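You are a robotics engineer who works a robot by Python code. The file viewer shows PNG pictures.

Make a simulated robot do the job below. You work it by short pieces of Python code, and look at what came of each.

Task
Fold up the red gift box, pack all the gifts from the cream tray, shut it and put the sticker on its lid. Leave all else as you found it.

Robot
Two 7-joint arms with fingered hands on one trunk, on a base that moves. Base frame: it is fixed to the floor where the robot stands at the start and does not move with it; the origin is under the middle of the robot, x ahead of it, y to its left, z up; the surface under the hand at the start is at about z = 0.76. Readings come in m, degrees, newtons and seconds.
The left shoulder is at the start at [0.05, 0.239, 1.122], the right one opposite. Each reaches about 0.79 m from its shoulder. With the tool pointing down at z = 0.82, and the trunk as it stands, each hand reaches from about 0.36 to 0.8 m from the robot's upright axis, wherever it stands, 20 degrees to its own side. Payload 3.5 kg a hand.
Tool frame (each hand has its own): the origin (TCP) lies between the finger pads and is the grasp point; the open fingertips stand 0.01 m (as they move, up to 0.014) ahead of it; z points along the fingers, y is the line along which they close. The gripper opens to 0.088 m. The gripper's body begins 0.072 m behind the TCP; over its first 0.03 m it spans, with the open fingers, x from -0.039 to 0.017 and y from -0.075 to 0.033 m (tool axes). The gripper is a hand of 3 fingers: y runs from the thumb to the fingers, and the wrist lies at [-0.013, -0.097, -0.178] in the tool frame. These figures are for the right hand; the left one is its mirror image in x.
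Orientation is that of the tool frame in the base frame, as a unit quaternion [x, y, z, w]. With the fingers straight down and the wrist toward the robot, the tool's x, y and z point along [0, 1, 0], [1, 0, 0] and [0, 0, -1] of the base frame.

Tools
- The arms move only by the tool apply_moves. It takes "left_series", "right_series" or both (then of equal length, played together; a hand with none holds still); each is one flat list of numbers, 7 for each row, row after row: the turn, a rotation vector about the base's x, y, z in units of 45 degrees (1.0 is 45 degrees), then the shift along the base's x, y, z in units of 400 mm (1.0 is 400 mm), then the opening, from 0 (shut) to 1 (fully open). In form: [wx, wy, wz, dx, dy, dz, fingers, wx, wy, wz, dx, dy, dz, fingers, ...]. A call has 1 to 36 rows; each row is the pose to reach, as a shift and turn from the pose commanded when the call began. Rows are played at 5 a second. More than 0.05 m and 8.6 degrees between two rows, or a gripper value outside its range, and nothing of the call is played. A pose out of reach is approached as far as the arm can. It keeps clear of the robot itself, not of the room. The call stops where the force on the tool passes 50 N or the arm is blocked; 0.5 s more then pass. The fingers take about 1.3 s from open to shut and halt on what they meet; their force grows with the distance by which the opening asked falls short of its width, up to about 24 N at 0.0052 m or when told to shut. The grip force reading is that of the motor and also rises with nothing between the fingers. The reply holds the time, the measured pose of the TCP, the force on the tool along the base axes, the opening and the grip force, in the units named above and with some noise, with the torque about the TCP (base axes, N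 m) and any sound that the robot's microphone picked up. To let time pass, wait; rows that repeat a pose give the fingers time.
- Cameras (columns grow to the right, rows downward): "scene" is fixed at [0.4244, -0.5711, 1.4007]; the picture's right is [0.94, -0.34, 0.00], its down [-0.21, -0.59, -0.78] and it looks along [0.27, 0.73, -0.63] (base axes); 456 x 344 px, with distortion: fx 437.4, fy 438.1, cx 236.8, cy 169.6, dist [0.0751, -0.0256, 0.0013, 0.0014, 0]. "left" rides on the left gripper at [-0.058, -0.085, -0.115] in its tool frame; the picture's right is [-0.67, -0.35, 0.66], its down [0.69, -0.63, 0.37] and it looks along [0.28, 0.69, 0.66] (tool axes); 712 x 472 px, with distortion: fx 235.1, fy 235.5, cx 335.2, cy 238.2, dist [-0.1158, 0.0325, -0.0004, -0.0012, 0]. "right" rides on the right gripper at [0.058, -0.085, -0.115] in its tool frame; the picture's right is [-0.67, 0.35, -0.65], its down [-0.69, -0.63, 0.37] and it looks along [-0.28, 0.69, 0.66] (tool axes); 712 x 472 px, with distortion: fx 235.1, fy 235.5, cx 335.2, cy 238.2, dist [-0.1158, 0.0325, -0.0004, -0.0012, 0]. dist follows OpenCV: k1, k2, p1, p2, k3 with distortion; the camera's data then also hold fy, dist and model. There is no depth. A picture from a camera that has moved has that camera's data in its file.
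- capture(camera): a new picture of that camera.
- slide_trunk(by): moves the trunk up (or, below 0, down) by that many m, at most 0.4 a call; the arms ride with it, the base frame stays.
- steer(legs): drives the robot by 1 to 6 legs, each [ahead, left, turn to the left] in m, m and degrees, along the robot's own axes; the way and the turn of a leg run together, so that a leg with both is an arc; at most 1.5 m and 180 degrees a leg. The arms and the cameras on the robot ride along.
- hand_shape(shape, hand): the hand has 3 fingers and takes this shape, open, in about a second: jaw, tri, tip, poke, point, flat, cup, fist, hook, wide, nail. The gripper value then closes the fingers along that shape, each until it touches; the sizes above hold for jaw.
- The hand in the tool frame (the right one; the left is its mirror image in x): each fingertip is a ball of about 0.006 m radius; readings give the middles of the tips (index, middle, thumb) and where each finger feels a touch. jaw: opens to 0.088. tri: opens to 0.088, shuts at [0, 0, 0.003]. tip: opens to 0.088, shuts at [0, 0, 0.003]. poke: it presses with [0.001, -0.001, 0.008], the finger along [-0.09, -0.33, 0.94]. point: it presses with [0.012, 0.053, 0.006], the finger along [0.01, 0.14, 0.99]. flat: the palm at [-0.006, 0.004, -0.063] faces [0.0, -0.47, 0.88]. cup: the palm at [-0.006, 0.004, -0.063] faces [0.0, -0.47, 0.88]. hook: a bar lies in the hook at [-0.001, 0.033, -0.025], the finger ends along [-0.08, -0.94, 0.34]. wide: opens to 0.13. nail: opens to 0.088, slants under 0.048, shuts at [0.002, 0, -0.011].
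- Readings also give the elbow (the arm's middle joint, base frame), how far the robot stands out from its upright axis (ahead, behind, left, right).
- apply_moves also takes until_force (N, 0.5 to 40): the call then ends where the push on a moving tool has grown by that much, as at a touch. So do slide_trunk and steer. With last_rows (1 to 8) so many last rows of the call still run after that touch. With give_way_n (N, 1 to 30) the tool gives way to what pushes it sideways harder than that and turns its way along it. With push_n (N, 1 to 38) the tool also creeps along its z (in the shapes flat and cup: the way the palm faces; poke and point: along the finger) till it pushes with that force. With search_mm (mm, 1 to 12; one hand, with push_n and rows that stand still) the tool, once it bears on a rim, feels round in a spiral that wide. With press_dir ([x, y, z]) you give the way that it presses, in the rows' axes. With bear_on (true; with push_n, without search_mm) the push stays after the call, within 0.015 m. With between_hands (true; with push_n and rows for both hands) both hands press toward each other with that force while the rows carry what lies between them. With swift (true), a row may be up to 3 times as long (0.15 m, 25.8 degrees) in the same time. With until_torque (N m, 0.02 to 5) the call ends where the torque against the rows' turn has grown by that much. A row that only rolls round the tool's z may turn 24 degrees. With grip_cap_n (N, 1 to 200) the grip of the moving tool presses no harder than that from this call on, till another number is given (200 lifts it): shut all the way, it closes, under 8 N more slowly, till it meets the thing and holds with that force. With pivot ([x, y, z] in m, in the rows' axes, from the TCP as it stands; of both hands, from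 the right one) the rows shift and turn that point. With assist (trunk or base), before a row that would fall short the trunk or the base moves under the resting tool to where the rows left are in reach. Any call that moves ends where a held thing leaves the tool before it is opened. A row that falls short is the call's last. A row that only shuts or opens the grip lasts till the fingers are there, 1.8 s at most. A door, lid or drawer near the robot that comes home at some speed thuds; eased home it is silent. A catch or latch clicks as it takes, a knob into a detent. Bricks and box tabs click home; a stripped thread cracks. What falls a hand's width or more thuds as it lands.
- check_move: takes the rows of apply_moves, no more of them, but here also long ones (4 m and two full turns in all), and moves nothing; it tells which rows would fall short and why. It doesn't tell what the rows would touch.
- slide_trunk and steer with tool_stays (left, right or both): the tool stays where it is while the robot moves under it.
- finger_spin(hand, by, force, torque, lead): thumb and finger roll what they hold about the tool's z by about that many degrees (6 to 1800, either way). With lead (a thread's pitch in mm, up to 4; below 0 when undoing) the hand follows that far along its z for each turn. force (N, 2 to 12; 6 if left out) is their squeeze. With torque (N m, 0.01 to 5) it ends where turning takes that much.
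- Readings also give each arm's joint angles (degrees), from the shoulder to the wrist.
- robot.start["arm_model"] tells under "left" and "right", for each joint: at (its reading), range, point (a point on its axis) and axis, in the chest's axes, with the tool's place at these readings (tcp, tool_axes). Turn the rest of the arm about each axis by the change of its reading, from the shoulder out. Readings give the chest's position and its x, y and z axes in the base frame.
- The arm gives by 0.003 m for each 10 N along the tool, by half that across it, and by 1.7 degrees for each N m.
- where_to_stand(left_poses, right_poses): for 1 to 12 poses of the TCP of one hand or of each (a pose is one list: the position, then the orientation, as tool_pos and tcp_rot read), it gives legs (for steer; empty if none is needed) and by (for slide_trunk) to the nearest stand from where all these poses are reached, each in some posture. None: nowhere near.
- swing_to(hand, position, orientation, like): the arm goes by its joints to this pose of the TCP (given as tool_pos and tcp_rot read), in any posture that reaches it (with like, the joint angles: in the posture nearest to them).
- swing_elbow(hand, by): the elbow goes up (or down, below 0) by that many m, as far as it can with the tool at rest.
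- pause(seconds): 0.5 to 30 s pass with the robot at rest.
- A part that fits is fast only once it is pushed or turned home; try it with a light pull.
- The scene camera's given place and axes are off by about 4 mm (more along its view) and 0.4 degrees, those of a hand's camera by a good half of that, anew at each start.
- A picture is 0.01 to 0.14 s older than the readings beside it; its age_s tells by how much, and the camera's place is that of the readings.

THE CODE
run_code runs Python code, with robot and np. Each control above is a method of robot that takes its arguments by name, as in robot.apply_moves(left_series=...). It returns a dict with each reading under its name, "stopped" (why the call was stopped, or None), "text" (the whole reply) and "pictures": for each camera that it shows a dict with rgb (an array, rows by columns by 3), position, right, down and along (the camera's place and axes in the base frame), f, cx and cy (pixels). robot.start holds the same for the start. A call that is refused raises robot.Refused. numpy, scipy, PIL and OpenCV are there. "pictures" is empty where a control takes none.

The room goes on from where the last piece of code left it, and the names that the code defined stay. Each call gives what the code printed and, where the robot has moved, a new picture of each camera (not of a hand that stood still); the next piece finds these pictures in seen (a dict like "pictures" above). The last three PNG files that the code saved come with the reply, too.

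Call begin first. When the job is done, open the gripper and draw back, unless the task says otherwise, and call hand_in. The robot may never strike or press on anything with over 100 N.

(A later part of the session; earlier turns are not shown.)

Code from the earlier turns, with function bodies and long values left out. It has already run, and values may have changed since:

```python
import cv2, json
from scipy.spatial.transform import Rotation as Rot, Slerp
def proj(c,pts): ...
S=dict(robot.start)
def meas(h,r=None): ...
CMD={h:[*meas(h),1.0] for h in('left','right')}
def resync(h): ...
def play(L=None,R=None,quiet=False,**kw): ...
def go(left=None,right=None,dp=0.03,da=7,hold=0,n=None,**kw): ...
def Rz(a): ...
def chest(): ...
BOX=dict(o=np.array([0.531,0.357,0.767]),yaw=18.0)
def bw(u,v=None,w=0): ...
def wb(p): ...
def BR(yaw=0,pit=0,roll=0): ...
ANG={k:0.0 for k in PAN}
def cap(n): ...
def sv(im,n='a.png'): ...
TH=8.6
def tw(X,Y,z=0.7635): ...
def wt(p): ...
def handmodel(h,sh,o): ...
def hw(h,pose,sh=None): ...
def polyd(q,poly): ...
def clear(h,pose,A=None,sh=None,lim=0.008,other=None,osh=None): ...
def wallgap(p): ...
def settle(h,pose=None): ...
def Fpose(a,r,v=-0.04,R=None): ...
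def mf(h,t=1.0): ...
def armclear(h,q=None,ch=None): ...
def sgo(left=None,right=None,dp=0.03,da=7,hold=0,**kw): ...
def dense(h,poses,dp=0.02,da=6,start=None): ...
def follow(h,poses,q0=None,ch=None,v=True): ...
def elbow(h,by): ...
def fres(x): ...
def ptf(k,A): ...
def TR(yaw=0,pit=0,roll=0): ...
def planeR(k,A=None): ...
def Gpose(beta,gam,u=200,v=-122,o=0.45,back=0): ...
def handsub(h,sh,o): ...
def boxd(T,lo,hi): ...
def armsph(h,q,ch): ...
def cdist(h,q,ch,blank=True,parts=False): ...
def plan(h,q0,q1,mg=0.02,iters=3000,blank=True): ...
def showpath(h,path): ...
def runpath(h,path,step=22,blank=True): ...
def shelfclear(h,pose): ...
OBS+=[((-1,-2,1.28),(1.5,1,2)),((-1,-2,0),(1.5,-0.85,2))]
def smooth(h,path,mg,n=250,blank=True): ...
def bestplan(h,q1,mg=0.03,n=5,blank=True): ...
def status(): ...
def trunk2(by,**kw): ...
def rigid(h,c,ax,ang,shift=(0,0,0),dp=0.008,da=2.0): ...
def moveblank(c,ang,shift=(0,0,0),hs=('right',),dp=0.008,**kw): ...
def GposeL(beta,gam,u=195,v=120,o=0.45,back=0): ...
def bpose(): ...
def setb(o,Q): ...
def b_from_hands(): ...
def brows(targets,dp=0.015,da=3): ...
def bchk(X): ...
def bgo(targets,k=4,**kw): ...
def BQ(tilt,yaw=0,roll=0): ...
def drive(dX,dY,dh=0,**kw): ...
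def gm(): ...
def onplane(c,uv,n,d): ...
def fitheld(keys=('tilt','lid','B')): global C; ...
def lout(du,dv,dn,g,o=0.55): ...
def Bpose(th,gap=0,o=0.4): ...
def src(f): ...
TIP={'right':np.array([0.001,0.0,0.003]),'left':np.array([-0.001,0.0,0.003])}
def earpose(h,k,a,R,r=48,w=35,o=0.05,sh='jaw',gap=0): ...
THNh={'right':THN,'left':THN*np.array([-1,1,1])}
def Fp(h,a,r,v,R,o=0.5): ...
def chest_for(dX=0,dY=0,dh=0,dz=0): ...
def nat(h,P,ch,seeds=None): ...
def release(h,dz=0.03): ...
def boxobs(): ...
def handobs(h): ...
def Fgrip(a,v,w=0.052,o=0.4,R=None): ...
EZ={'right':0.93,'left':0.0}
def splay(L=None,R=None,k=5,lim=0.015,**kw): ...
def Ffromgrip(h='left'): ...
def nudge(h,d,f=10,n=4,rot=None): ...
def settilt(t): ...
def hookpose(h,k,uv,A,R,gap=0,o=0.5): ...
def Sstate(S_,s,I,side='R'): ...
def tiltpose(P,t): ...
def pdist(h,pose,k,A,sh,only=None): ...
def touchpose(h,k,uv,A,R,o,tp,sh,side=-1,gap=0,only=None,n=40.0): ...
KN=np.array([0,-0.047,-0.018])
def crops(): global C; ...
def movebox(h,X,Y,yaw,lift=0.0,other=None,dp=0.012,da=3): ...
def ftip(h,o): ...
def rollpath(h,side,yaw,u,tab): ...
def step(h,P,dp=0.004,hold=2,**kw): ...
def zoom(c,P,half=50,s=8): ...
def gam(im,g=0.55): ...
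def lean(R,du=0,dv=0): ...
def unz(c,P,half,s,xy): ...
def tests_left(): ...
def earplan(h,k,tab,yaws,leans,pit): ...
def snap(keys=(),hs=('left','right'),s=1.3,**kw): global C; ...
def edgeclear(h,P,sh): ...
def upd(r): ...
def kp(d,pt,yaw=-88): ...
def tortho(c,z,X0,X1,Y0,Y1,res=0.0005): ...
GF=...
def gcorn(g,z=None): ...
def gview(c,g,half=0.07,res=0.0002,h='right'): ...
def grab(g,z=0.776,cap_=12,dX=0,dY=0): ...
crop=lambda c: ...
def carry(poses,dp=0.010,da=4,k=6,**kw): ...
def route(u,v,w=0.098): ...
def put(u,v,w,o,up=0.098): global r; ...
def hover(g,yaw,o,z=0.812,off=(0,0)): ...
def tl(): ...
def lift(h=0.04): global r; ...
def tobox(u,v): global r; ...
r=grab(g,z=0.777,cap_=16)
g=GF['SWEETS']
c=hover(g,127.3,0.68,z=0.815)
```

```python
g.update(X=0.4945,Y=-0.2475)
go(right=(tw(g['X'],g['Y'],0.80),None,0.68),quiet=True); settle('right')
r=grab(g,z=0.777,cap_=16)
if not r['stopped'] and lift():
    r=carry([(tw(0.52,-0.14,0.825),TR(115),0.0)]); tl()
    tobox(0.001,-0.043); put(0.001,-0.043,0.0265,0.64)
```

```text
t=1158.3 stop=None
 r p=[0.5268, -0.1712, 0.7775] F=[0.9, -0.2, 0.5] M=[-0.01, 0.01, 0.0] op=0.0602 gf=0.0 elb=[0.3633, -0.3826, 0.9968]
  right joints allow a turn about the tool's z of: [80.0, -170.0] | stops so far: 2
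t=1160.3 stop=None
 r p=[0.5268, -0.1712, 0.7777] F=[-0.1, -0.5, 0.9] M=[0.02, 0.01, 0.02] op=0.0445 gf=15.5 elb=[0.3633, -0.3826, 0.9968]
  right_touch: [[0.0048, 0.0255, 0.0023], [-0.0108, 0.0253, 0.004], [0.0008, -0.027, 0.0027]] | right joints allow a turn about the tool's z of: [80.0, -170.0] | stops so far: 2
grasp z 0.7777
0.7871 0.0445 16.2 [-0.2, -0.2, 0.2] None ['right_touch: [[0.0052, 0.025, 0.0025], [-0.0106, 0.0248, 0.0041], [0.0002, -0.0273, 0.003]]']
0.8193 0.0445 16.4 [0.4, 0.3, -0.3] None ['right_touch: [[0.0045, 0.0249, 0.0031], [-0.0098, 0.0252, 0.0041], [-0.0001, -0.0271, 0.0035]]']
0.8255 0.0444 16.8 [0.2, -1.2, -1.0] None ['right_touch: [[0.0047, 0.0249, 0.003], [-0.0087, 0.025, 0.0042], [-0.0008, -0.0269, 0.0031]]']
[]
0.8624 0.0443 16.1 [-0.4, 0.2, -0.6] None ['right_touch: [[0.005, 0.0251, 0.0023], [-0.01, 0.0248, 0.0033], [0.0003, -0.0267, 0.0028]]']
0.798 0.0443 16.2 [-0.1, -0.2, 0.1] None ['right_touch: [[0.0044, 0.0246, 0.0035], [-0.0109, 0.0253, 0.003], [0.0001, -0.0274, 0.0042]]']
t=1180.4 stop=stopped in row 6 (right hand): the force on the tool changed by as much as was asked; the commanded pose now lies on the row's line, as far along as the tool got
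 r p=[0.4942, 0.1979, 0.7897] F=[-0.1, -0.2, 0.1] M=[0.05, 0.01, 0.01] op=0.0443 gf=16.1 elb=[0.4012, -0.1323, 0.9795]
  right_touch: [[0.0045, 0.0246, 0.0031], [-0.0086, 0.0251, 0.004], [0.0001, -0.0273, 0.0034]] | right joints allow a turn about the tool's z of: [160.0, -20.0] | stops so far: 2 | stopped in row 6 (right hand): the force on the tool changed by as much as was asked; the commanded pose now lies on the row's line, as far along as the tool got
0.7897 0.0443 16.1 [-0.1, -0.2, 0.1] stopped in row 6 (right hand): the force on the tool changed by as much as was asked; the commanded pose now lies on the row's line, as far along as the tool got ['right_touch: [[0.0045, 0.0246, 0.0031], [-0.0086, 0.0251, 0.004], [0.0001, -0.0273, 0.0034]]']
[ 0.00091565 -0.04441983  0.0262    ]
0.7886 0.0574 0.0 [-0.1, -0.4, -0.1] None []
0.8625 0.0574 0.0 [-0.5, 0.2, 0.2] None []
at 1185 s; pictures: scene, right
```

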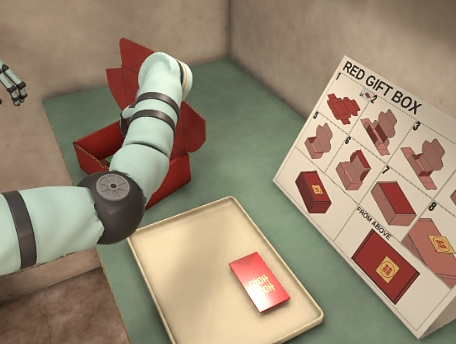

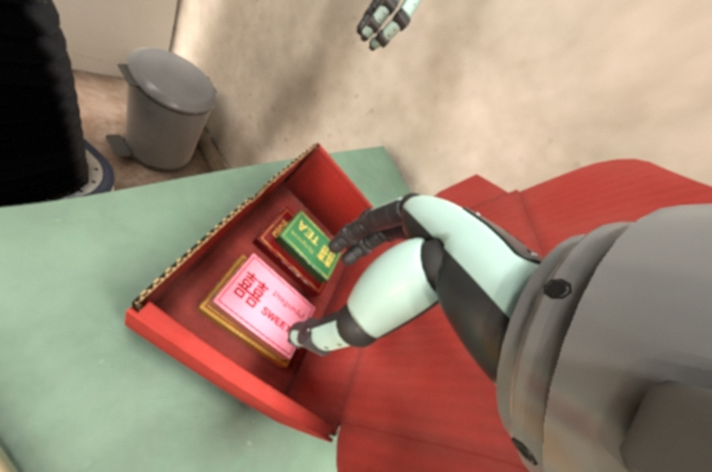

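```python
g=GF['ENV']
splay(R=dense('right',[(bw(-0.012,-0.19,0.098),BR(90),0.5),(tw(0.55,-0.2,0.85),TR(40),0.4),(tw(0.52,-0.2,0.82),TR(0,-10),0.3)],dp=0.025,da=7),k=10,quiet=True); settle('right'); upd(robot.pause(seconds=0.5))
c1=cap('right')
c=hover(g,0,0.15,z=0.80)
r=go(right=(tw(g['X'],g['Y'],0.781),TR(0),0.15),dp=0.002,until_force=2,quiet=True); tl(); print(S['right_fingertips'])
resync('right'); go(right=(tw(g['X'],g['Y'],0.80),TR(0),0.76),dp=0.01,hold=4,quiet=True); c=cap('right')
sv(np.hstack([gview(c,g),zoom(c1,tw(g['X']-0.03,g['Y'],0.772),50,7)]),'g.png')
```

```text
[ 47.  75. -40. 101.  67. -74.  81.]
t=1198.8 stop=stopped in row 9 (right hand): the force on the tool changed by as much as was asked; the commanded pose now lies on the row's line, as far along as the tool got
 r p=[0.6216, -0.1362, 0.7867] F=[1.2, 0.5, -0.6] M=[-0.01, -0.01, 0.01] op=0.013 gf=0.1 elb=[0.3553, -0.3913, 1.0094]
  right joints allow a turn about the tool's z of: [70.0, -130.0] | stops so far: 2 | stopped in row 9 (right hand): the force on the tool changed by as much as was asked; the commanded pose now lies on the row's line, as far along as the tool got
0.7867 0.013 0.1 [1.2, 0.5, -0.6] stopped in row 9 (right hand): the force on the tool changed by as much as was asked; the commanded pose now lies on the row's line, as far along as the tool got []
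[[0.0052, 0.0135, 0.0039], [-0.0082, 0.0131, 0.0026], [0.0004, -0.0129, 0.0021]]
Traceback (most recent call last):
  File "code221", line 8, in <module>
    sv(np.hstack([gview(c,g),zoom(c1,tw(g['X']-0.03,g['Y'],0.772),50,7)]),'g.png')
       ~~~~~~~~~^^^^^^^^^^^^^^^^^^^^^^^^^^^^^^^^^^^^^^^^^^^^^^^^^^^^^^^^^
ValueError: all the input array dimensions except for the concatenation axis must match exactly, but along dimension 0, the array at index 0 has size 701 and the array at index 1 has size 700
at 1200 s; pictures: scene, right, g.png
```

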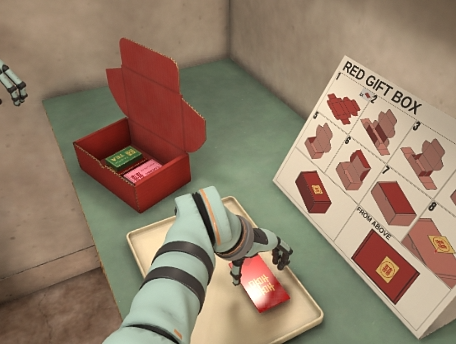

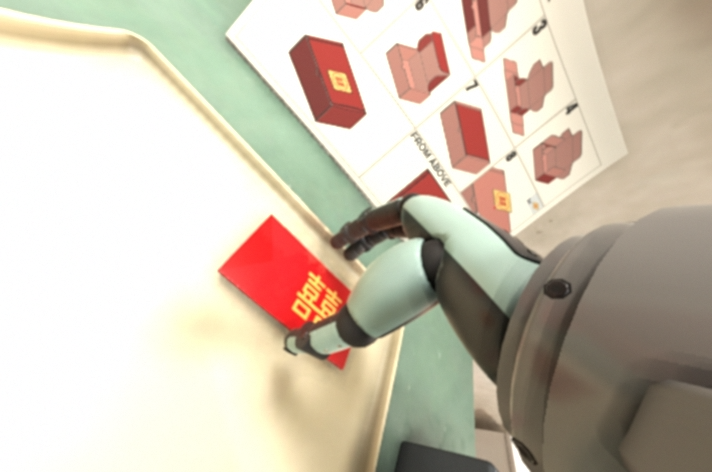

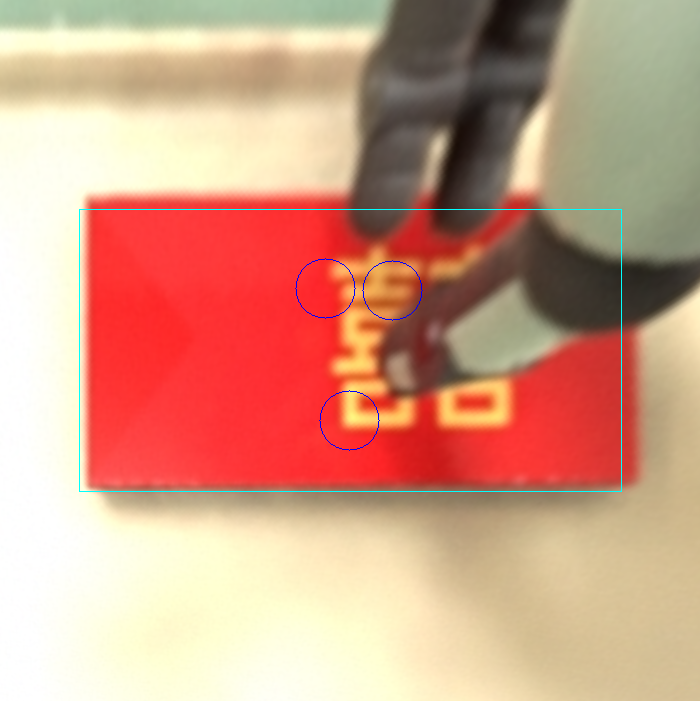

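```python
g.update(X=0.596,Y=-0.2285,z=0.777)
sv(np.hstack([gview(c,g)[:700],zoom(c1,tw(g['X']-0.03,g['Y'],0.772),50,7)]),'g.png'); print(wt(c1['position']))
```

```text
[ 0.41709634 -0.14069661  0.91866596]
at 1200 s; pictures: g.png
```

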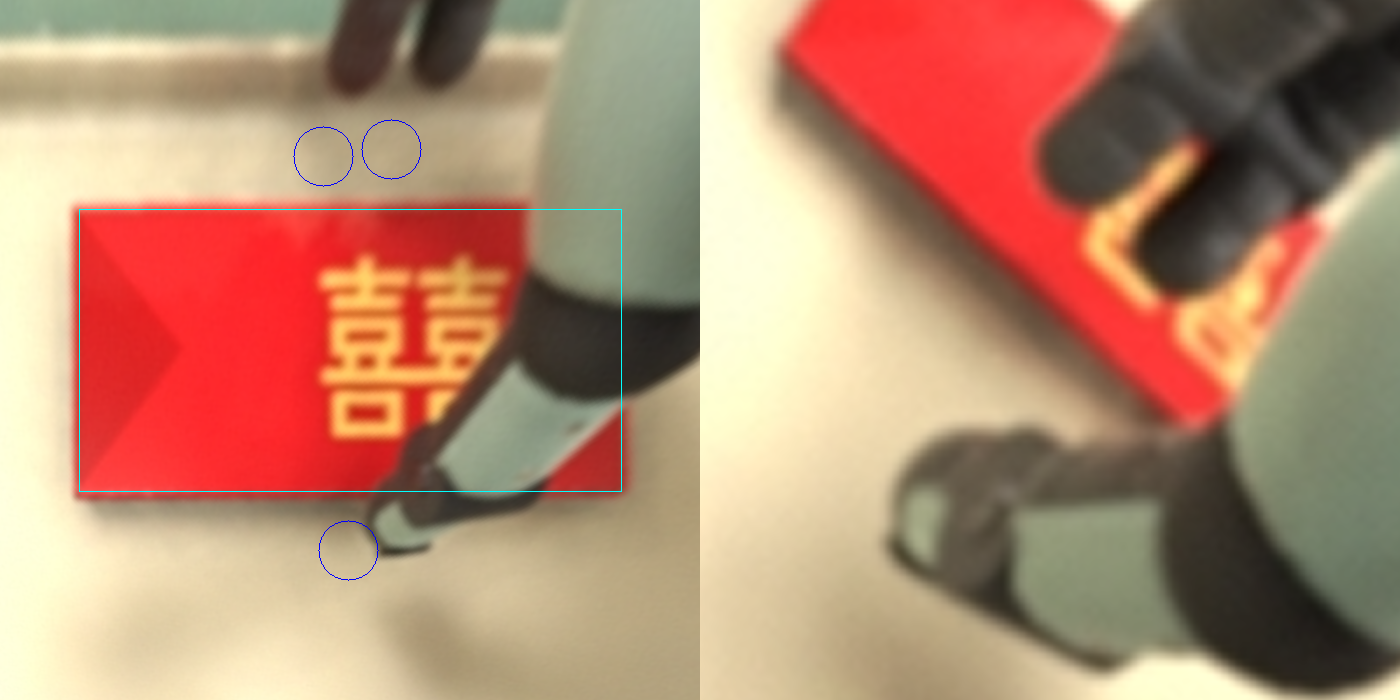

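```python
go(right=(tw(g['X'],g['Y'],0.7776),TR(0),0.76),dp=0.005,until_force=4,quiet=True); settle('right'); print(meas('right')[0])
r=go(right=(None,None,0.0),hold=5,grip_cap_n=9); print(S['right_fingertips'])
resync('right'); p0=CMD['right'][0].copy()
for dz in (0.004,0.012):
    r=go(right=(p0+[0,0,dz],None,0.0),dp=0.003,hold=2,quiet=True); tl()
    if r['stopped']: break
```

```text
[ 0.6232 -0.1369  0.7764]
t=1204.5 stop=None
 r p=[0.6233, -0.1369, 0.7765] F=[-0.3, -0.6, -0.1] M=[0.02, 0.0, 0.01] op=0.0432 gf=9.1 elb=[0.3553, -0.3895, 0.9998]
  right_touch: [[0.006, 0.0295, -0.016], -, [0.0005, -0.0249, 0.0008]] | right joints allow a turn about the tool's z of: [70.0, -130.0] | stops so far: 2
[[0.0048, 0.0286, 0.003], [-0.0088, 0.0248, 0.0025], [0.0001, -0.0289, 0.0026]]
t=1206.0 stop=stopped in row 4 (right hand): the held thing left the tool; the commanded pose is now the measured one
 r p=[0.6238, -0.1354, 0.7809] F=[0.3, 0.3, -0.9] M=[0.01, 0.01, 0.01] op=0.0 gf=0.1 elb=[0.3534, -0.3899, 1.0056]
  right_touch: [-, [-0.0106, -0.0001, 0.0031], [-0.0002, -0.0022, 0.0048]] | right joints allow a turn about the tool's z of: [70.0, -130.0] | stops so far: 2 | stopped in row 4 (right hand): the held thing left the tool; the commanded pose is now the measured one
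0.7809 0.0 0.1 [0.3, 0.3, -0.9] stopped in row 4 (right hand): the held thing left the tool; the commanded pose is now the measured one ['right_touch: [-, [-0.0106, -0.0001, 0.0031], [-0.0002, -0.0022, 0.0048]]']
at 1206 s; pictures: scene, right
```

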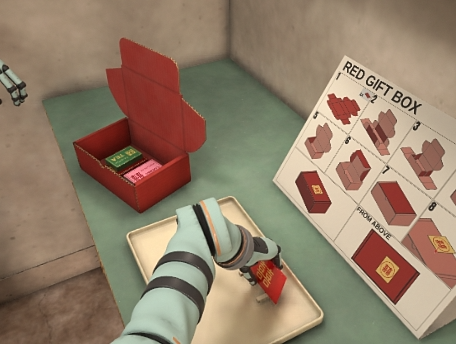

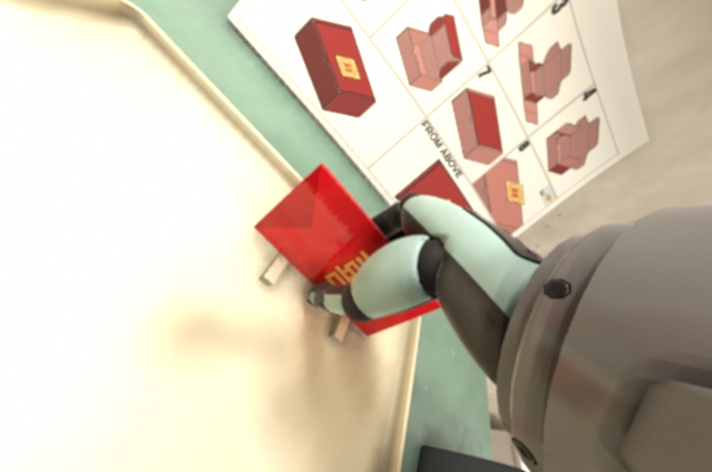

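```python
upd(robot.pause(seconds=1.0)); c=cap('right'); cs=cap('scene'); cl=cap('left'); p=meas('right')[0]
print(S['text'] if 'text' in S else '')
sv(np.hstack([zoom(c,p+[0,0,0.015],110,3)[:600,:600],zoom(cs,p+[0,0,0.015],50,6),zoom(cl,p+[0,0,0.015],30,10)]),'g.png')
```

```text
t: 1207.0
left_tool_pos: [0.2528, 0.3706, 0.9216]
left_tcp_rot: [0.889, 0.449, 0.04, 0.074]
left_wrist_force: [-0.1, 0.5, 0.8]
left_mean force: [0.08, 0.18, -0.12]
left_moment: [-0.03, 0.0, -0.02]
left_opening: 0.0383
left_finger_force: 0.0
left_shape: jaw
left_fingertips: [[-0.0049, 0.025, 0.0038], [0.0096, 0.0264, 0.0026], [0.0001, -0.0253, 0.0027]]
left_joint angles: [33.7, 65.0, -3.0, 120.1, 117.3, -85.2, 5.3]
left_elbow: [-0.1024, 0.4953, 0.9625]
right_tool_pos: [0.6239, -0.1355, 0.7809]
right_tcp_rot: [0.654, 0.757, 0.002, 0.001]
right_wrist_force: [-0.6, -0.7, 0.1]
right_mean force: [0.0, -0.24, 0.1]
right_moment: [-0.03, -0.03, 0.02]
right_opening: 0.0
right_finger_force: 9.3
right_shape: jaw
right_fingertips: [[0.0055, 0.0049, 0.0032], [-0.0089, 0.0047, 0.0023], [0.0001, -0.006, 0.0019]]
right_touch: [[0.0056, 0.0006, 0.0036], [-0.0095, 0.0008, 0.0032], [-0.0003, -0.0029, 0.0018]]
right_joint angles: [44.9, 73.4, -40.0, 99.6, 63.7, -71.8, 80.6]
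right_elbow: [0.3534, -0.3899, 1.0056]
trunk travel left (down, up): [-0.16, 0.295]
robot x, y, heading: [-0.07, -0.0395, 26.1]
stands out: [0.615, 0.246, 0.575, 0.571]
chest position: [-0.0284, -0.021, 1.077]
chest axes: [[0.8744, 0.4272, -0.2301], [-0.439, 0.8985, 0.0001], [0.2068, 0.1009, 0.9732]]
stops so far: 2
at 1207 s; pictures: scene, g.png
```

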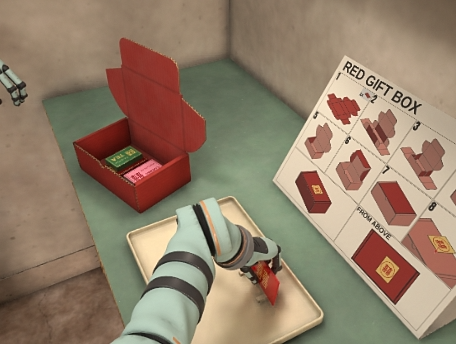

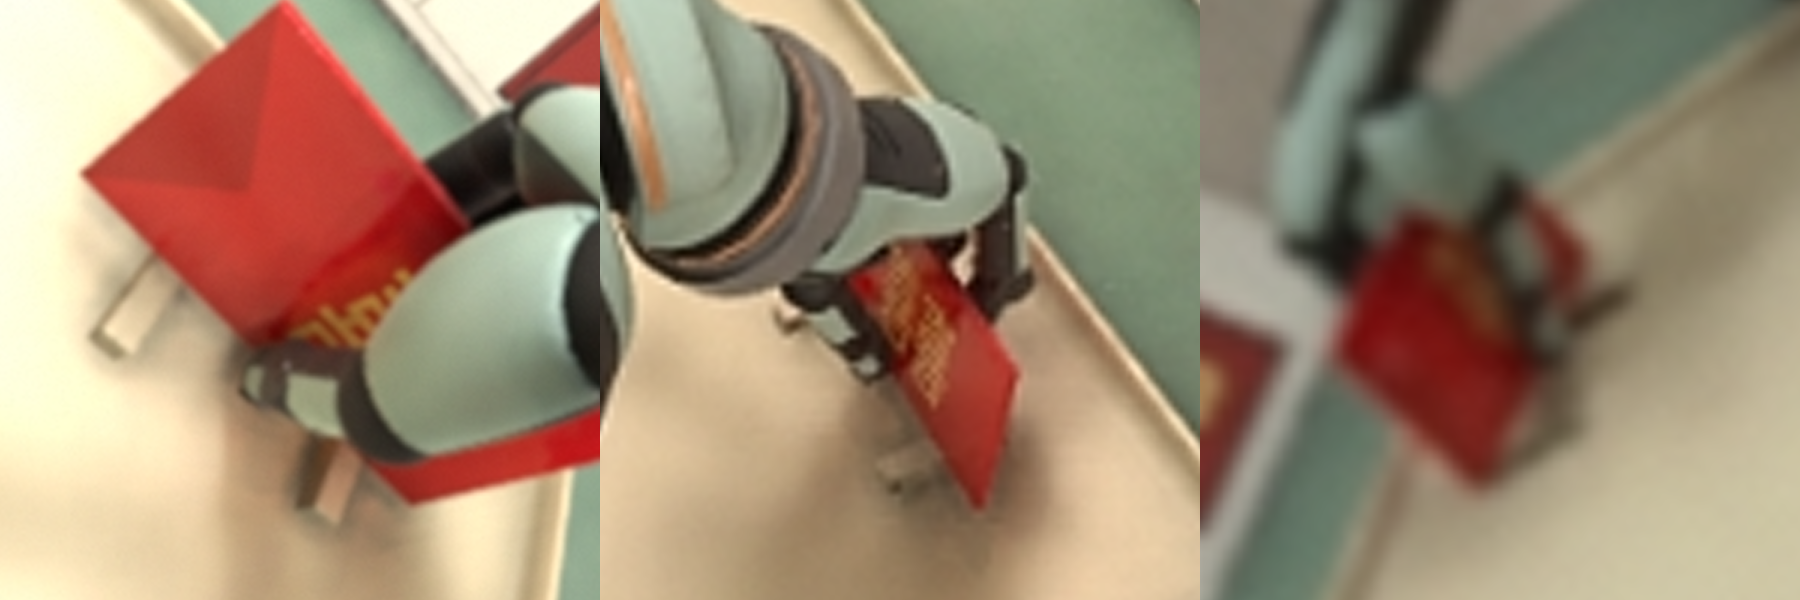

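```python
resync('right'); CMD['right'][2]=0.0; p0=CMD['right'][0].copy(); R0=CMD['right'][1]
def envc(c): return cv2.resize(np.ascontiguousarray(c['rgb'][150:350,240:450]),None,fx=3,fy=3,interpolation=cv2.INTER_CUBIC)
def redmask(c):
    a=c['rgb'][150:350,240:450].astype(float); return (a[...,0]>1.9*a[...,1])&(a[...,0]>110)
ca=cap('right')
r=go(right=(p0+[0,0,0.012],R0,0.0),dp=0.004,hold=1,quiet=True); cb=cap('right')
X=[(p0+tw(0,0.008,0.012),R0,0.0),(p0+tw(0,0.016,0.012),R0,0.0),(p0+tw(0,0.016,0.012),R0,0.0),(p0+tw(0,0.008,0.012),R0,0.0),(p0+tw(0,0,0.012),R0,0.0),(p0+tw(-0.008,0,0.012),R0,0.0),(p0+tw(-0.008,0,0.02),Rz(3)*R0,0.0),(p0+tw(0,0,0.012),R0,0.0)]
r=play(R=X,quiet=True); cc_=cap('right'); tl()
sv(np.hstack([envc(ca),envc(cb),envc(cc_)]),'g.png')
```

```text
0.793 0.0 8.4 [0.3, -0.5, 0.2] None ['right_touch: [[0.0065, 0.0011, 0.0033], [-0.0092, 0.0015, 0.0033], [0.0001, -0.0016, 0.0017]]']
at 1210 s; pictures: scene, right, g.png
```

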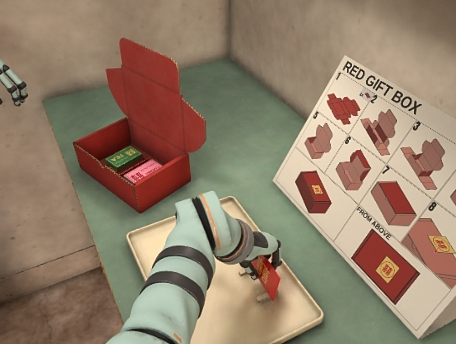

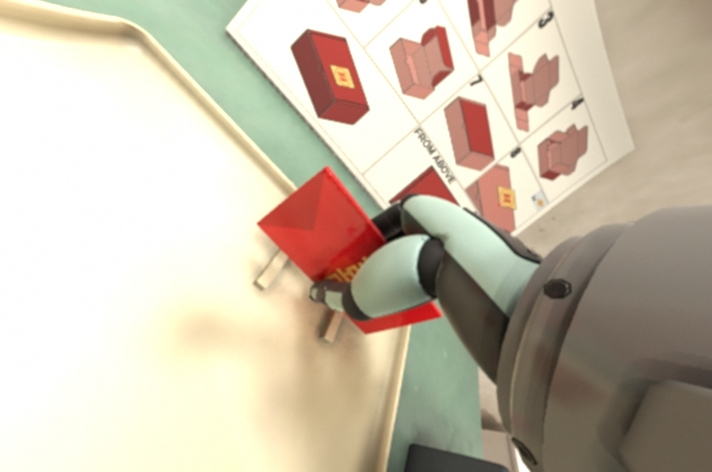

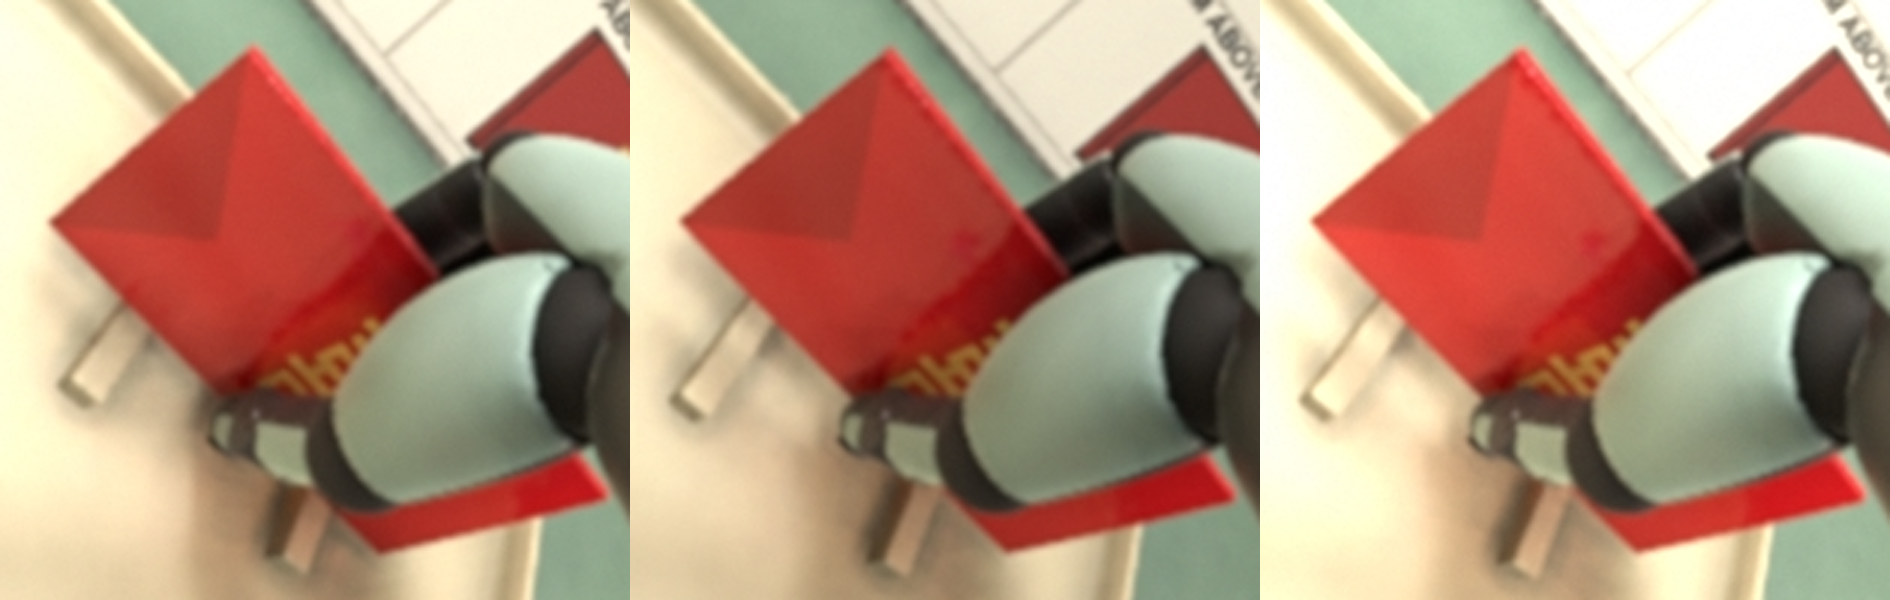

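```python
from scipy.interpolate import PchipInterpolator
def smoothpath(ways,n=36):
    Pn=np.array([w[0] for w in ways]); d=np.r_[0,np.cumsum(np.linalg.norm(np.diff(Pn,axis=0),axis=1))]; f=PchipInterpolator(d,Pn)
    from scipy.spatial.transform import Slerp
    sl=Slerp(d,Rot.concatenate([w[1] for w in ways])); t=np.linspace(0,1,n+1)[1:]; s=np.clip((t-np.sin(2*np.pi*t)/(2*np.pi)*0.85)*d[-1],0,d[-1])
    return [(f(x),sl(x),ways[-1][2]) for x in s]
X=smoothpath([tuple(CMD['right']),(tw(0.592,-0.21,0.825),TR(1),0.0),(tw(0.56,-0.10,0.855),TR(10),0.0),(bw(-0.004,-0.15,0.096),BR(0),0.0),(bw(-0.004,-0.03,0.096),BR(0),0.0),(bw(-0.004,0,0.085),BR(0),0.0)])
q=follow('right',X,v=False); print(q.round()); bad=[c_ for c_ in [clear('right',P,other=CMD['left']) for P in X] if c_]; print(bad, max(np.linalg.norm(a[0]-b[0]) for a,b in zip(X[1:],X[:-1])))
assert not bad
r=play(R=X); c=cap('right'); sv(envc(c),'g.png')
```

```text
[  81.   25.  -57.   86.   68. -104.   99.]
[] 0.02229005774065707
t=1218.2 stop=None
 r p=[0.4687, 0.2345, 0.8499] F=[-0.2, 0.2, -0.7] M=[0.0, -0.01, 0.0] op=0.0 gf=9.1 elb=[0.3928, -0.11, 0.9843]
  right_touch: [[0.0063, 0.0009, 0.0032], [-0.0095, -0.0001, 0.003], [0.0005, -0.002, 0.0031]] | right joints allow a turn about the tool's z of: [60.0, -120.0] | stops so far: 2
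at 1218 s; pictures: scene, right, g.png
```

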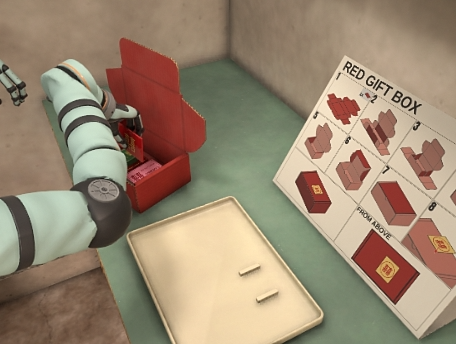

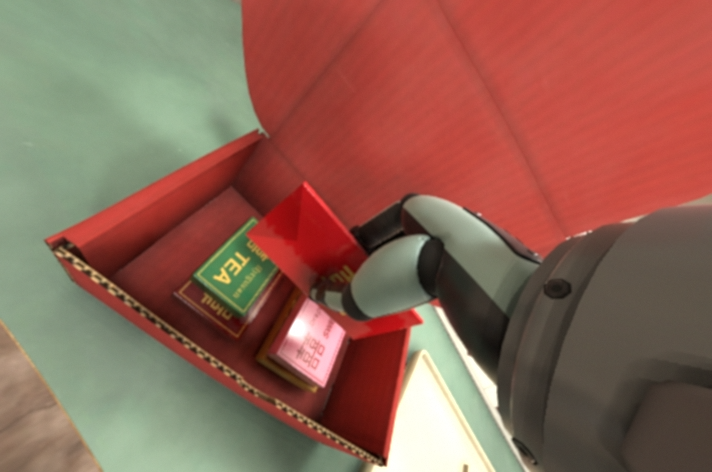

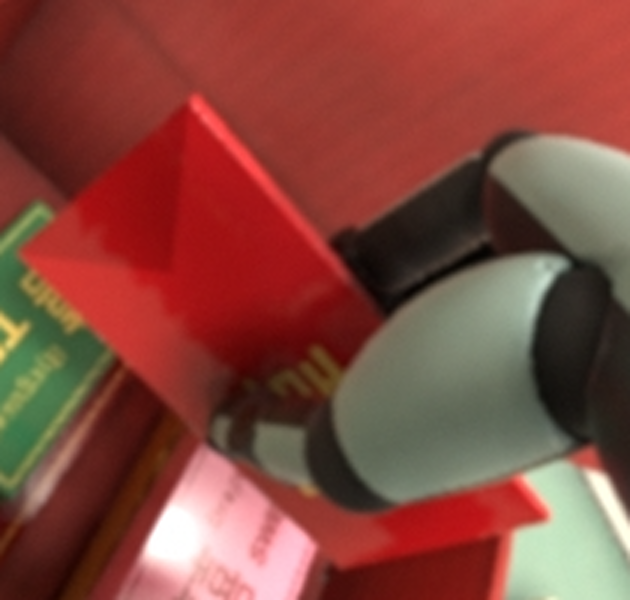

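```python
from scipy.optimize import least_squares
def envpose(c,uv,L=0.110,W=0.057):
    loc=np.array([[-W/2,L/2,0],[W/2,L/2,0],[W/2,-L/2,0],[-W/2,-L/2,0]])
    def Pn(x): return bw(Rot.from_rotvec(x[3:]).apply(loc)+x[:3])
    q=wb(meas('right')[0]); s=least_squares(lambda x:(proj(c,Pn(x))-uv).ravel(),np.r_[q,0,-0.7,0])
    print('res',np.abs(s.fun).max().round(2)); print((wb(Pn(s.x))*1000).round()); print('tcp',(q*1000).round()); return s.x
uv=np.array([[18,256],[194,93],[548,518],[340,568]])/3+[240,150]-1/3
x=envpose(c,uv)
```

```text
res 1.43
[[ -5.  56.  68.]
 [  3.  54. 125.]
 [ -2. -56. 122.]
 [-10. -54.  66.]]
tcp [-4. -0. 86.]
at 1218 s; pictures: none, as the robot has not moved
```

```python
P1=(bw(-0.016,-0.001,0.075),BR(0,15),0.0); P2=(bw(-0.016,-0.001,0.0515),BR(0,15),0.0); P3=(bw(-0.006,-0.001,0.052),BR(0,8),1.0)
print([clear('right',P) for P in (P1,P2,P3)]); follow('right',[P1,P2,P3])
r=go(right=P1,dp=0.005,da=2.5,quiet=True); settle('right')
r=go(right=P2,dp=0.004,until_force=2,quiet=True); tl(); c=cap('right'); sv(envc(c),'g.png'); print(wb(meas('right')[0]))
```

```text
[{}, {}, {'F:thumb': 5}]
   [  83.   22.  -54.   76.   83. -109.   94.] marg 45 elb [ 0.39 -0.09  0.99] (0.128, 0.444)
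   [  81.   21.  -55.   75.   80. -106.   92.] marg 44 elb [ 0.39 -0.09  0.98] (0.116, 0.444)
   [  79.   23.  -56.   78.   72. -102.   94.] marg 46 elb [ 0.39 -0.1   0.98] (0.111, 0.447)
0.8145 0.0 8.6 [-0.5, -0.4, 0.3] None ['right_touch: [[0.0035, 0.0009, 0.0035], [-0.0085, 0.0003, 0.003], [0.0, -0.0024, 0.0029]]']
[-0.01738125 -0.00057621  0.051     ]
at 1223 s; pictures: scene, right, g.png
```

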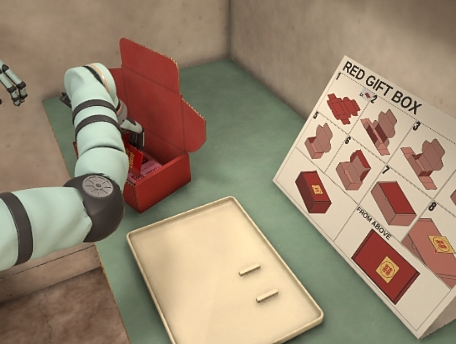

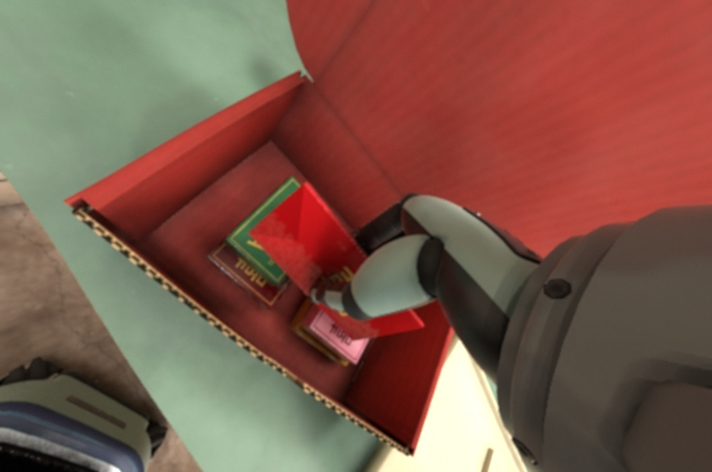

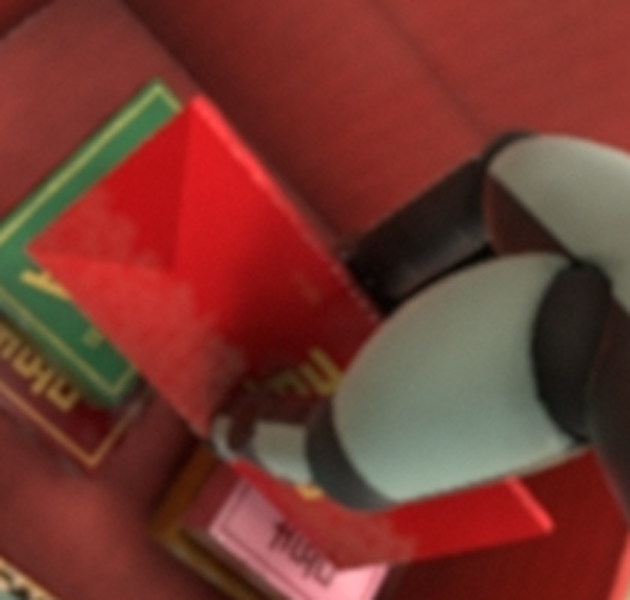

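```python
resync('right'); CMD['right'][2]=0.0
P3=(bw(-0.004,-0.001,0.050),BR(0,6),0.95); print(clear('right',P3))
r=go(right=P3,n=16,hold=2,quiet=True); tl(); c=cap('right'); sv(envc(c),'g.png')
```

```text
{}
0.8123 0.0815 0.0 [0.2, -0.4, -0.3] None []
at 1226 s; pictures: scene, right, g.png
```

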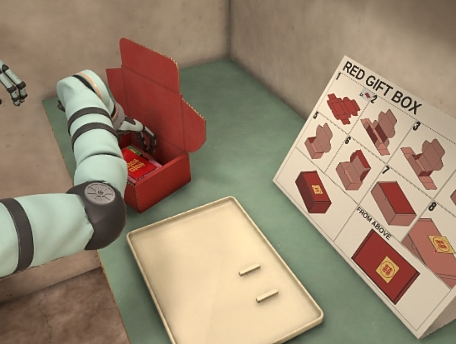

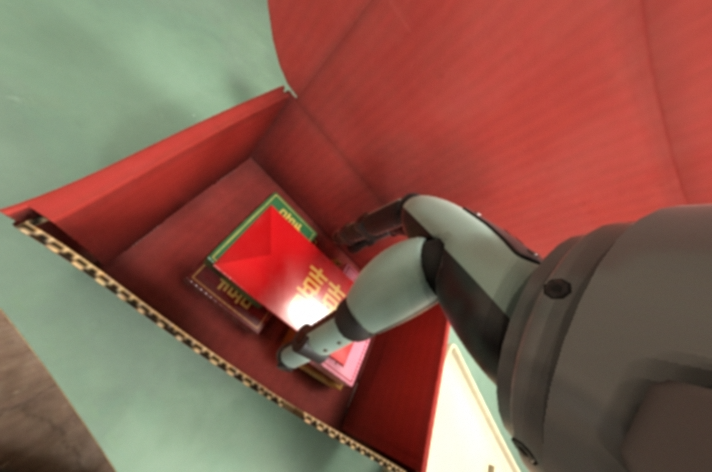

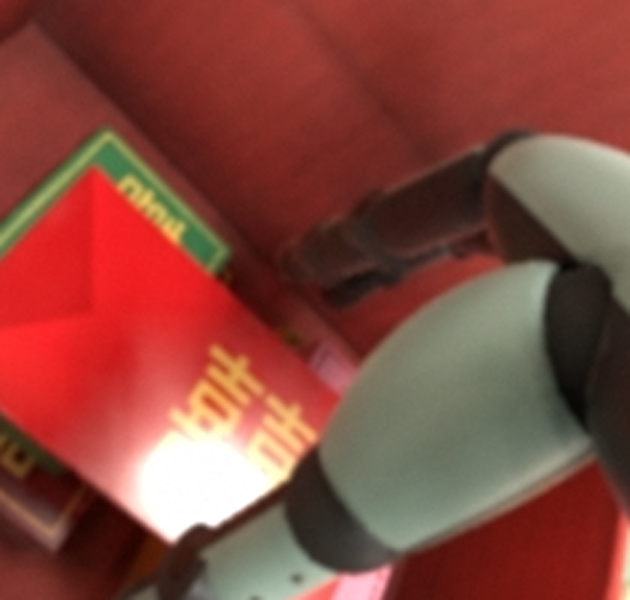

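```python
resync('right')
r=go(right=(bw(-0.008,0,0.10),BR(0,0),0.9),dp=0.008,quiet=True,until_force=4); tl()
r=go(right=(bw(-0.04,-0.05,0.12),BR(0,0),0.4),quiet=True,grip_cap_n=200); settle('right'); upd(robot.pause(seconds=0.5))
im=snap(['F','B']); sv(im,'ov.png'); print(wt(BOX['o']),BOX['yaw']-TH)
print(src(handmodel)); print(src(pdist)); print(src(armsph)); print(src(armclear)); print(EZ)
```

```text
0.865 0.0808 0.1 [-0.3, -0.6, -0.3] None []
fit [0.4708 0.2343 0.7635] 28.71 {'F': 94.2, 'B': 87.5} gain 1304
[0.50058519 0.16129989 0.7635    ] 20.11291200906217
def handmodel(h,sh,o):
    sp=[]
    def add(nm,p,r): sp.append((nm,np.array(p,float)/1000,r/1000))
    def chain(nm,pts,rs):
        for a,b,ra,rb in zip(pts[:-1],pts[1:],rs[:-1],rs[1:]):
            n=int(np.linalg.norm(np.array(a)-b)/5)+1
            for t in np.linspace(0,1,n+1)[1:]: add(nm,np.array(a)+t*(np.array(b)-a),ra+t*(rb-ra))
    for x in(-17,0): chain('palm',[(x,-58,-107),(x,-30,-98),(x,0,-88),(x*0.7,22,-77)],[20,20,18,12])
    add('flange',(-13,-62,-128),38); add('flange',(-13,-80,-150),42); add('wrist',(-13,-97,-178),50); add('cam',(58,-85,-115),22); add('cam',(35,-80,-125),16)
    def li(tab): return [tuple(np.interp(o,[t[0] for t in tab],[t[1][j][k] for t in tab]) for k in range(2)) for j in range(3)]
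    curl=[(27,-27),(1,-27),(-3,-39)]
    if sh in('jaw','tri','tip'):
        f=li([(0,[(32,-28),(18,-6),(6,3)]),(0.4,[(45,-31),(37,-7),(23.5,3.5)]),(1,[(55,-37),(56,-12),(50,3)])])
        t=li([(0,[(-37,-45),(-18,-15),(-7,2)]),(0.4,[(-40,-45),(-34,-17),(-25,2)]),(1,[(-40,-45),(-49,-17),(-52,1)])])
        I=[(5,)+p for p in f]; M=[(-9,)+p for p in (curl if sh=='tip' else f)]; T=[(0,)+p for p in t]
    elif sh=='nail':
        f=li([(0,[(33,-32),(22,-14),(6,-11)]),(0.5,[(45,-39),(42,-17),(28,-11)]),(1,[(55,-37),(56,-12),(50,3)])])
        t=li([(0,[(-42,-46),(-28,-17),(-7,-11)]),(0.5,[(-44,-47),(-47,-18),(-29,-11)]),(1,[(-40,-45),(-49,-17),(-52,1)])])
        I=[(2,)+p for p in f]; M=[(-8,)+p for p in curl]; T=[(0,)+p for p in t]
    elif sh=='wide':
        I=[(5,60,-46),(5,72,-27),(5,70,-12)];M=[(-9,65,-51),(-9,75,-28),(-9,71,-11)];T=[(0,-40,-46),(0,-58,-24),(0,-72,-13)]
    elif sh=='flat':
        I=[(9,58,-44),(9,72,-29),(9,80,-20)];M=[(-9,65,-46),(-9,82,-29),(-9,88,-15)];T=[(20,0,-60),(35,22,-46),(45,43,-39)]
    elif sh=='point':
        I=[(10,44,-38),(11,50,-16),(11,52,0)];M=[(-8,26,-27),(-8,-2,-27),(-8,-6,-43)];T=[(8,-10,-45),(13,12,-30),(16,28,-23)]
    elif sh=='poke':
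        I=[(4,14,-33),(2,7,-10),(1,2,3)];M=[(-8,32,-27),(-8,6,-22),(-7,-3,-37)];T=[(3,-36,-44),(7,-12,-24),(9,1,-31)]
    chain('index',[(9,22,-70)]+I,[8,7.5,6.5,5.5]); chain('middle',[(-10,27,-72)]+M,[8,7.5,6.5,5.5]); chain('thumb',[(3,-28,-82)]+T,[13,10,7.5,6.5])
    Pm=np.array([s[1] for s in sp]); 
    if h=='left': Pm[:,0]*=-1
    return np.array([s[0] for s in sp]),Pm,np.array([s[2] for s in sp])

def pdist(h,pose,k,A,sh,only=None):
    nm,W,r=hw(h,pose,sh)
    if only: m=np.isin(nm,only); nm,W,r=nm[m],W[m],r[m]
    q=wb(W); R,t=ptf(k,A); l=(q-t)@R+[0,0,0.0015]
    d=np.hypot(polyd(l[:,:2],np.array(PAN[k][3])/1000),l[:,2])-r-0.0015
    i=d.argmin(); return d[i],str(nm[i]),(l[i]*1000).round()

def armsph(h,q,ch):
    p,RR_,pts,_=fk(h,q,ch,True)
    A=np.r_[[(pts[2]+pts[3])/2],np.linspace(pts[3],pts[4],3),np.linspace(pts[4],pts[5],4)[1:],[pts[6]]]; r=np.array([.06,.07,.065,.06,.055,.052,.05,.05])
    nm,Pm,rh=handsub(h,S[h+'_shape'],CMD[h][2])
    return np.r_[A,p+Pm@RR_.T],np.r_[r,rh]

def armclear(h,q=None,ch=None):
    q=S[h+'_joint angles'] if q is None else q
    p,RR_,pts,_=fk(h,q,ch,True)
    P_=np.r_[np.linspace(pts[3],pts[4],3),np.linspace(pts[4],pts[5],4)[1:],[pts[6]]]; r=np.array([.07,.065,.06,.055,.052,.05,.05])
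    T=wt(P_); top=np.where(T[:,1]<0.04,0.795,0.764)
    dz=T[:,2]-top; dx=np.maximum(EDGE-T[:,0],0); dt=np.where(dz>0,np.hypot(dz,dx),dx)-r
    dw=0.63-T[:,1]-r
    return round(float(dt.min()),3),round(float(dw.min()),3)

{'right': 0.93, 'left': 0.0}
at 1231 s; pictures: scene, right, ov.png
```

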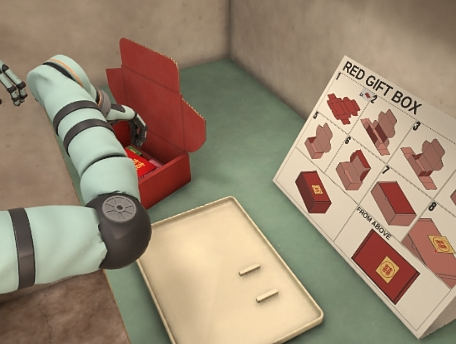

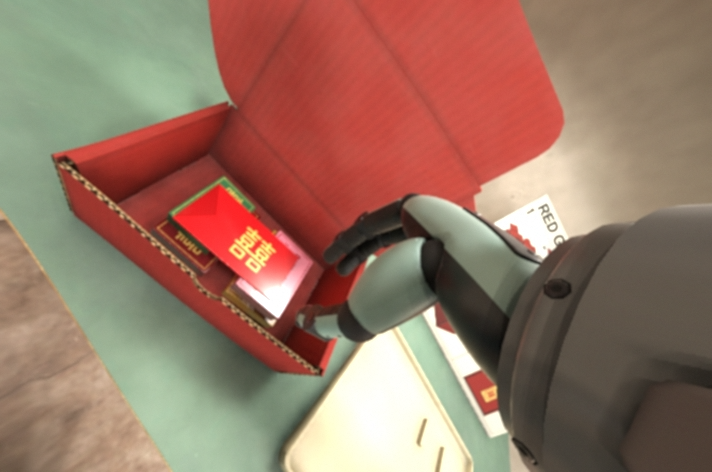

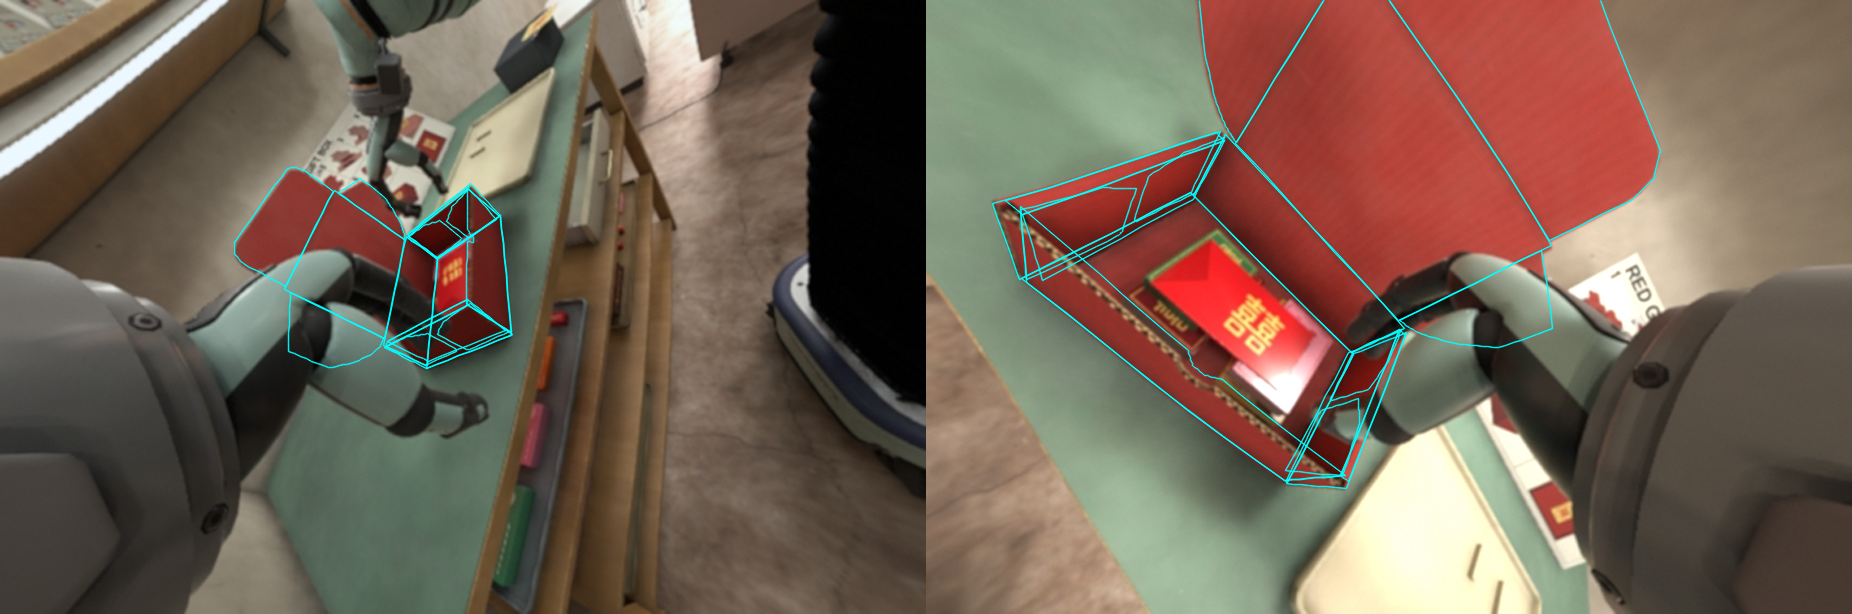

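```python
ANG['F']=89; ANG['B']=87.5; BOX['o']=np.array([0.4716,0.2354,0.7635]); BOX['yaw']=28.6
print(TIP, KN, THNh)
PT={'left':np.array([-0.001,0.002,0.003]),'right':np.array([0.001,0.002,0.003])}
def flappose(h,k,a,R,uf=182,r=42,lid=0,gap=0):
    s=1 if k=='DL' else -1; A=dict(ANG,lid=lid); A[k]=a
    return touchpose(h,k,(uf,s*(96.3+r)),A,R,1.0,PT[h],'poke',only=['index'],gap=gap,n=12),A
HOLD=(bw(-0.0705,0.035,0.05),BR(0),0.0)
for pit in (-25,-40,-55):
  for yaw in (-120,-105,-90,-75,-60):
    out=[]
    for a in (0,45,90,125):
        P,A=flappose('left','DL',a,BR(yaw,pit)); cl=clear('left',P,A,'poke',lim=0.004,other=HOLD,osh='jaw'); cl.pop('DL:index',None)
        l=pdist('left',P,'DL',A,'poke',['index'])[2]
        out.append((a,int(l[0]),int(l[1]-96),cl))
    print(pit,yaw,out)
```

```text
{'right': array([0.001, 0.   , 0.003]), 'left': array([-0.001,  0.   ,  0.003])} [ 0.    -0.047 -0.018] {'right': array([ 0.001, -0.029, -0.011]), 'left': array([-0.001, -0.029, -0.011])}
-25 -120 [(0, 252, 56, {}), (45, 196, 44, {'DL:middle': -9}), (90, 182, 42, {'DL:palm': 3, 'DL:middle': -8}), (125, 182, 42, {'lid:palm': -8, 'T:palm': -2, 'DL:palm': -8, 'DL:middle': -9})]
-25 -105 [(0, 252, 55, {}), (45, 196, 44, {'DL:middle': -9}), (90, 182, 42, {'DL:middle': -8}), (125, 182, 42, {'lid:palm': 3, 'DL:palm': -2, 'DL:middle': -9})]
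-25 -90 [(0, 252, 54, {'DL:thumb': 4}), (45, 220, 49, {'DL:middle': -3}), (90, 196, 44, {'DL:middle': -8}), (125, 182, 42, {'DL:palm': 3, 'DL:middle': -9})]
-25 -75 [(0, 251, 52, {'DL:thumb': 2}), (45, 251, 58, {'DL:middle': 4}), (90, 196, 44, {'DL:middle': -9}), (125, 182, 42, {'DL:middle': -9})]
-25 -60 [(0, 251, 49, {'DL:thumb': -4, 'DL:palm': 0}), (45, 251, 58, {}), (90, 196, 44, {'DL:middle': -8}), (125, 182, 42, {'DL:middle': -8})]
-40 -120 [(0, 195, 47, {'DL:thumb': 4, 'DL:middle': 4}), (45, 182, 42, {'DL:middle': -3}), (90, 182, 42, {'DL:middle': -8}), (125, 182, 42, {'lid:palm': 0, 'DL:palm': 0, 'DL:middle': -9})]
-40 -105 [(0, 234, 66, {'DL:thumb': 1}), (45, 182, 42, {'DL:middle': -1}), (90, 182, 42, {'DL:middle': -6}), (125, 182, 42, {'DL:middle': -9})]
-40 -90 [(0, 242, 69, {'DL:thumb': 2}), (45, 182, 42, {'DL:middle': 2}), (90, 182, 42, {'DL:middle': -4}), (125, 182, 42, {'DL:middle': -8})]
-40 -75 [(0, 246, 69, {}), (45, 195, 47, {}), (90, 182, 42, {'DL:middle': -2}), (125, 182, 42, {'DL:middle': -6})]
-40 -60 [(0, 246, 64, {}), (45, 229, 65, {'DL:thumb': 1}), (90, 182, 42, {'DL:middle': 1}), (125, 182, 42, {'DL:middle': -4})]
-55 -120 [(0, 182, 42, {}), (45, 182, 42, {}), (90, 182, 42, {'DL:middle': 1}), (125, 182, 42, {'DL:middle': -4})]
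-55 -105 [(0, 194, 50, {'DL:thumb': 2}), (45, 182, 42, {}), (90, 182, 42, {}), (125, 182, 42, {'DL:middle': -2})]
-55 -90 [(0, 216, 68, {'DL:thumb': 0}), (45, 182, 42, {}), (90, 182, 42, {}), (125, 182, 42, {'DL:middle': 2})]
-55 -75 [(0, 219, 69, {'DL:thumb': 0}), (45, 182, 42, {}), (90, 182, 42, {}), (125, 182, 42, {})]
-55 -60 [(0, 229, 73, {'DL:thumb': 4}), (45, 193, 50, {'DL:thumb': 3}), (90, 182, 42, {}), (125, 182, 42, {})]
at 1231 s; pictures: none, as the robot has not moved
```

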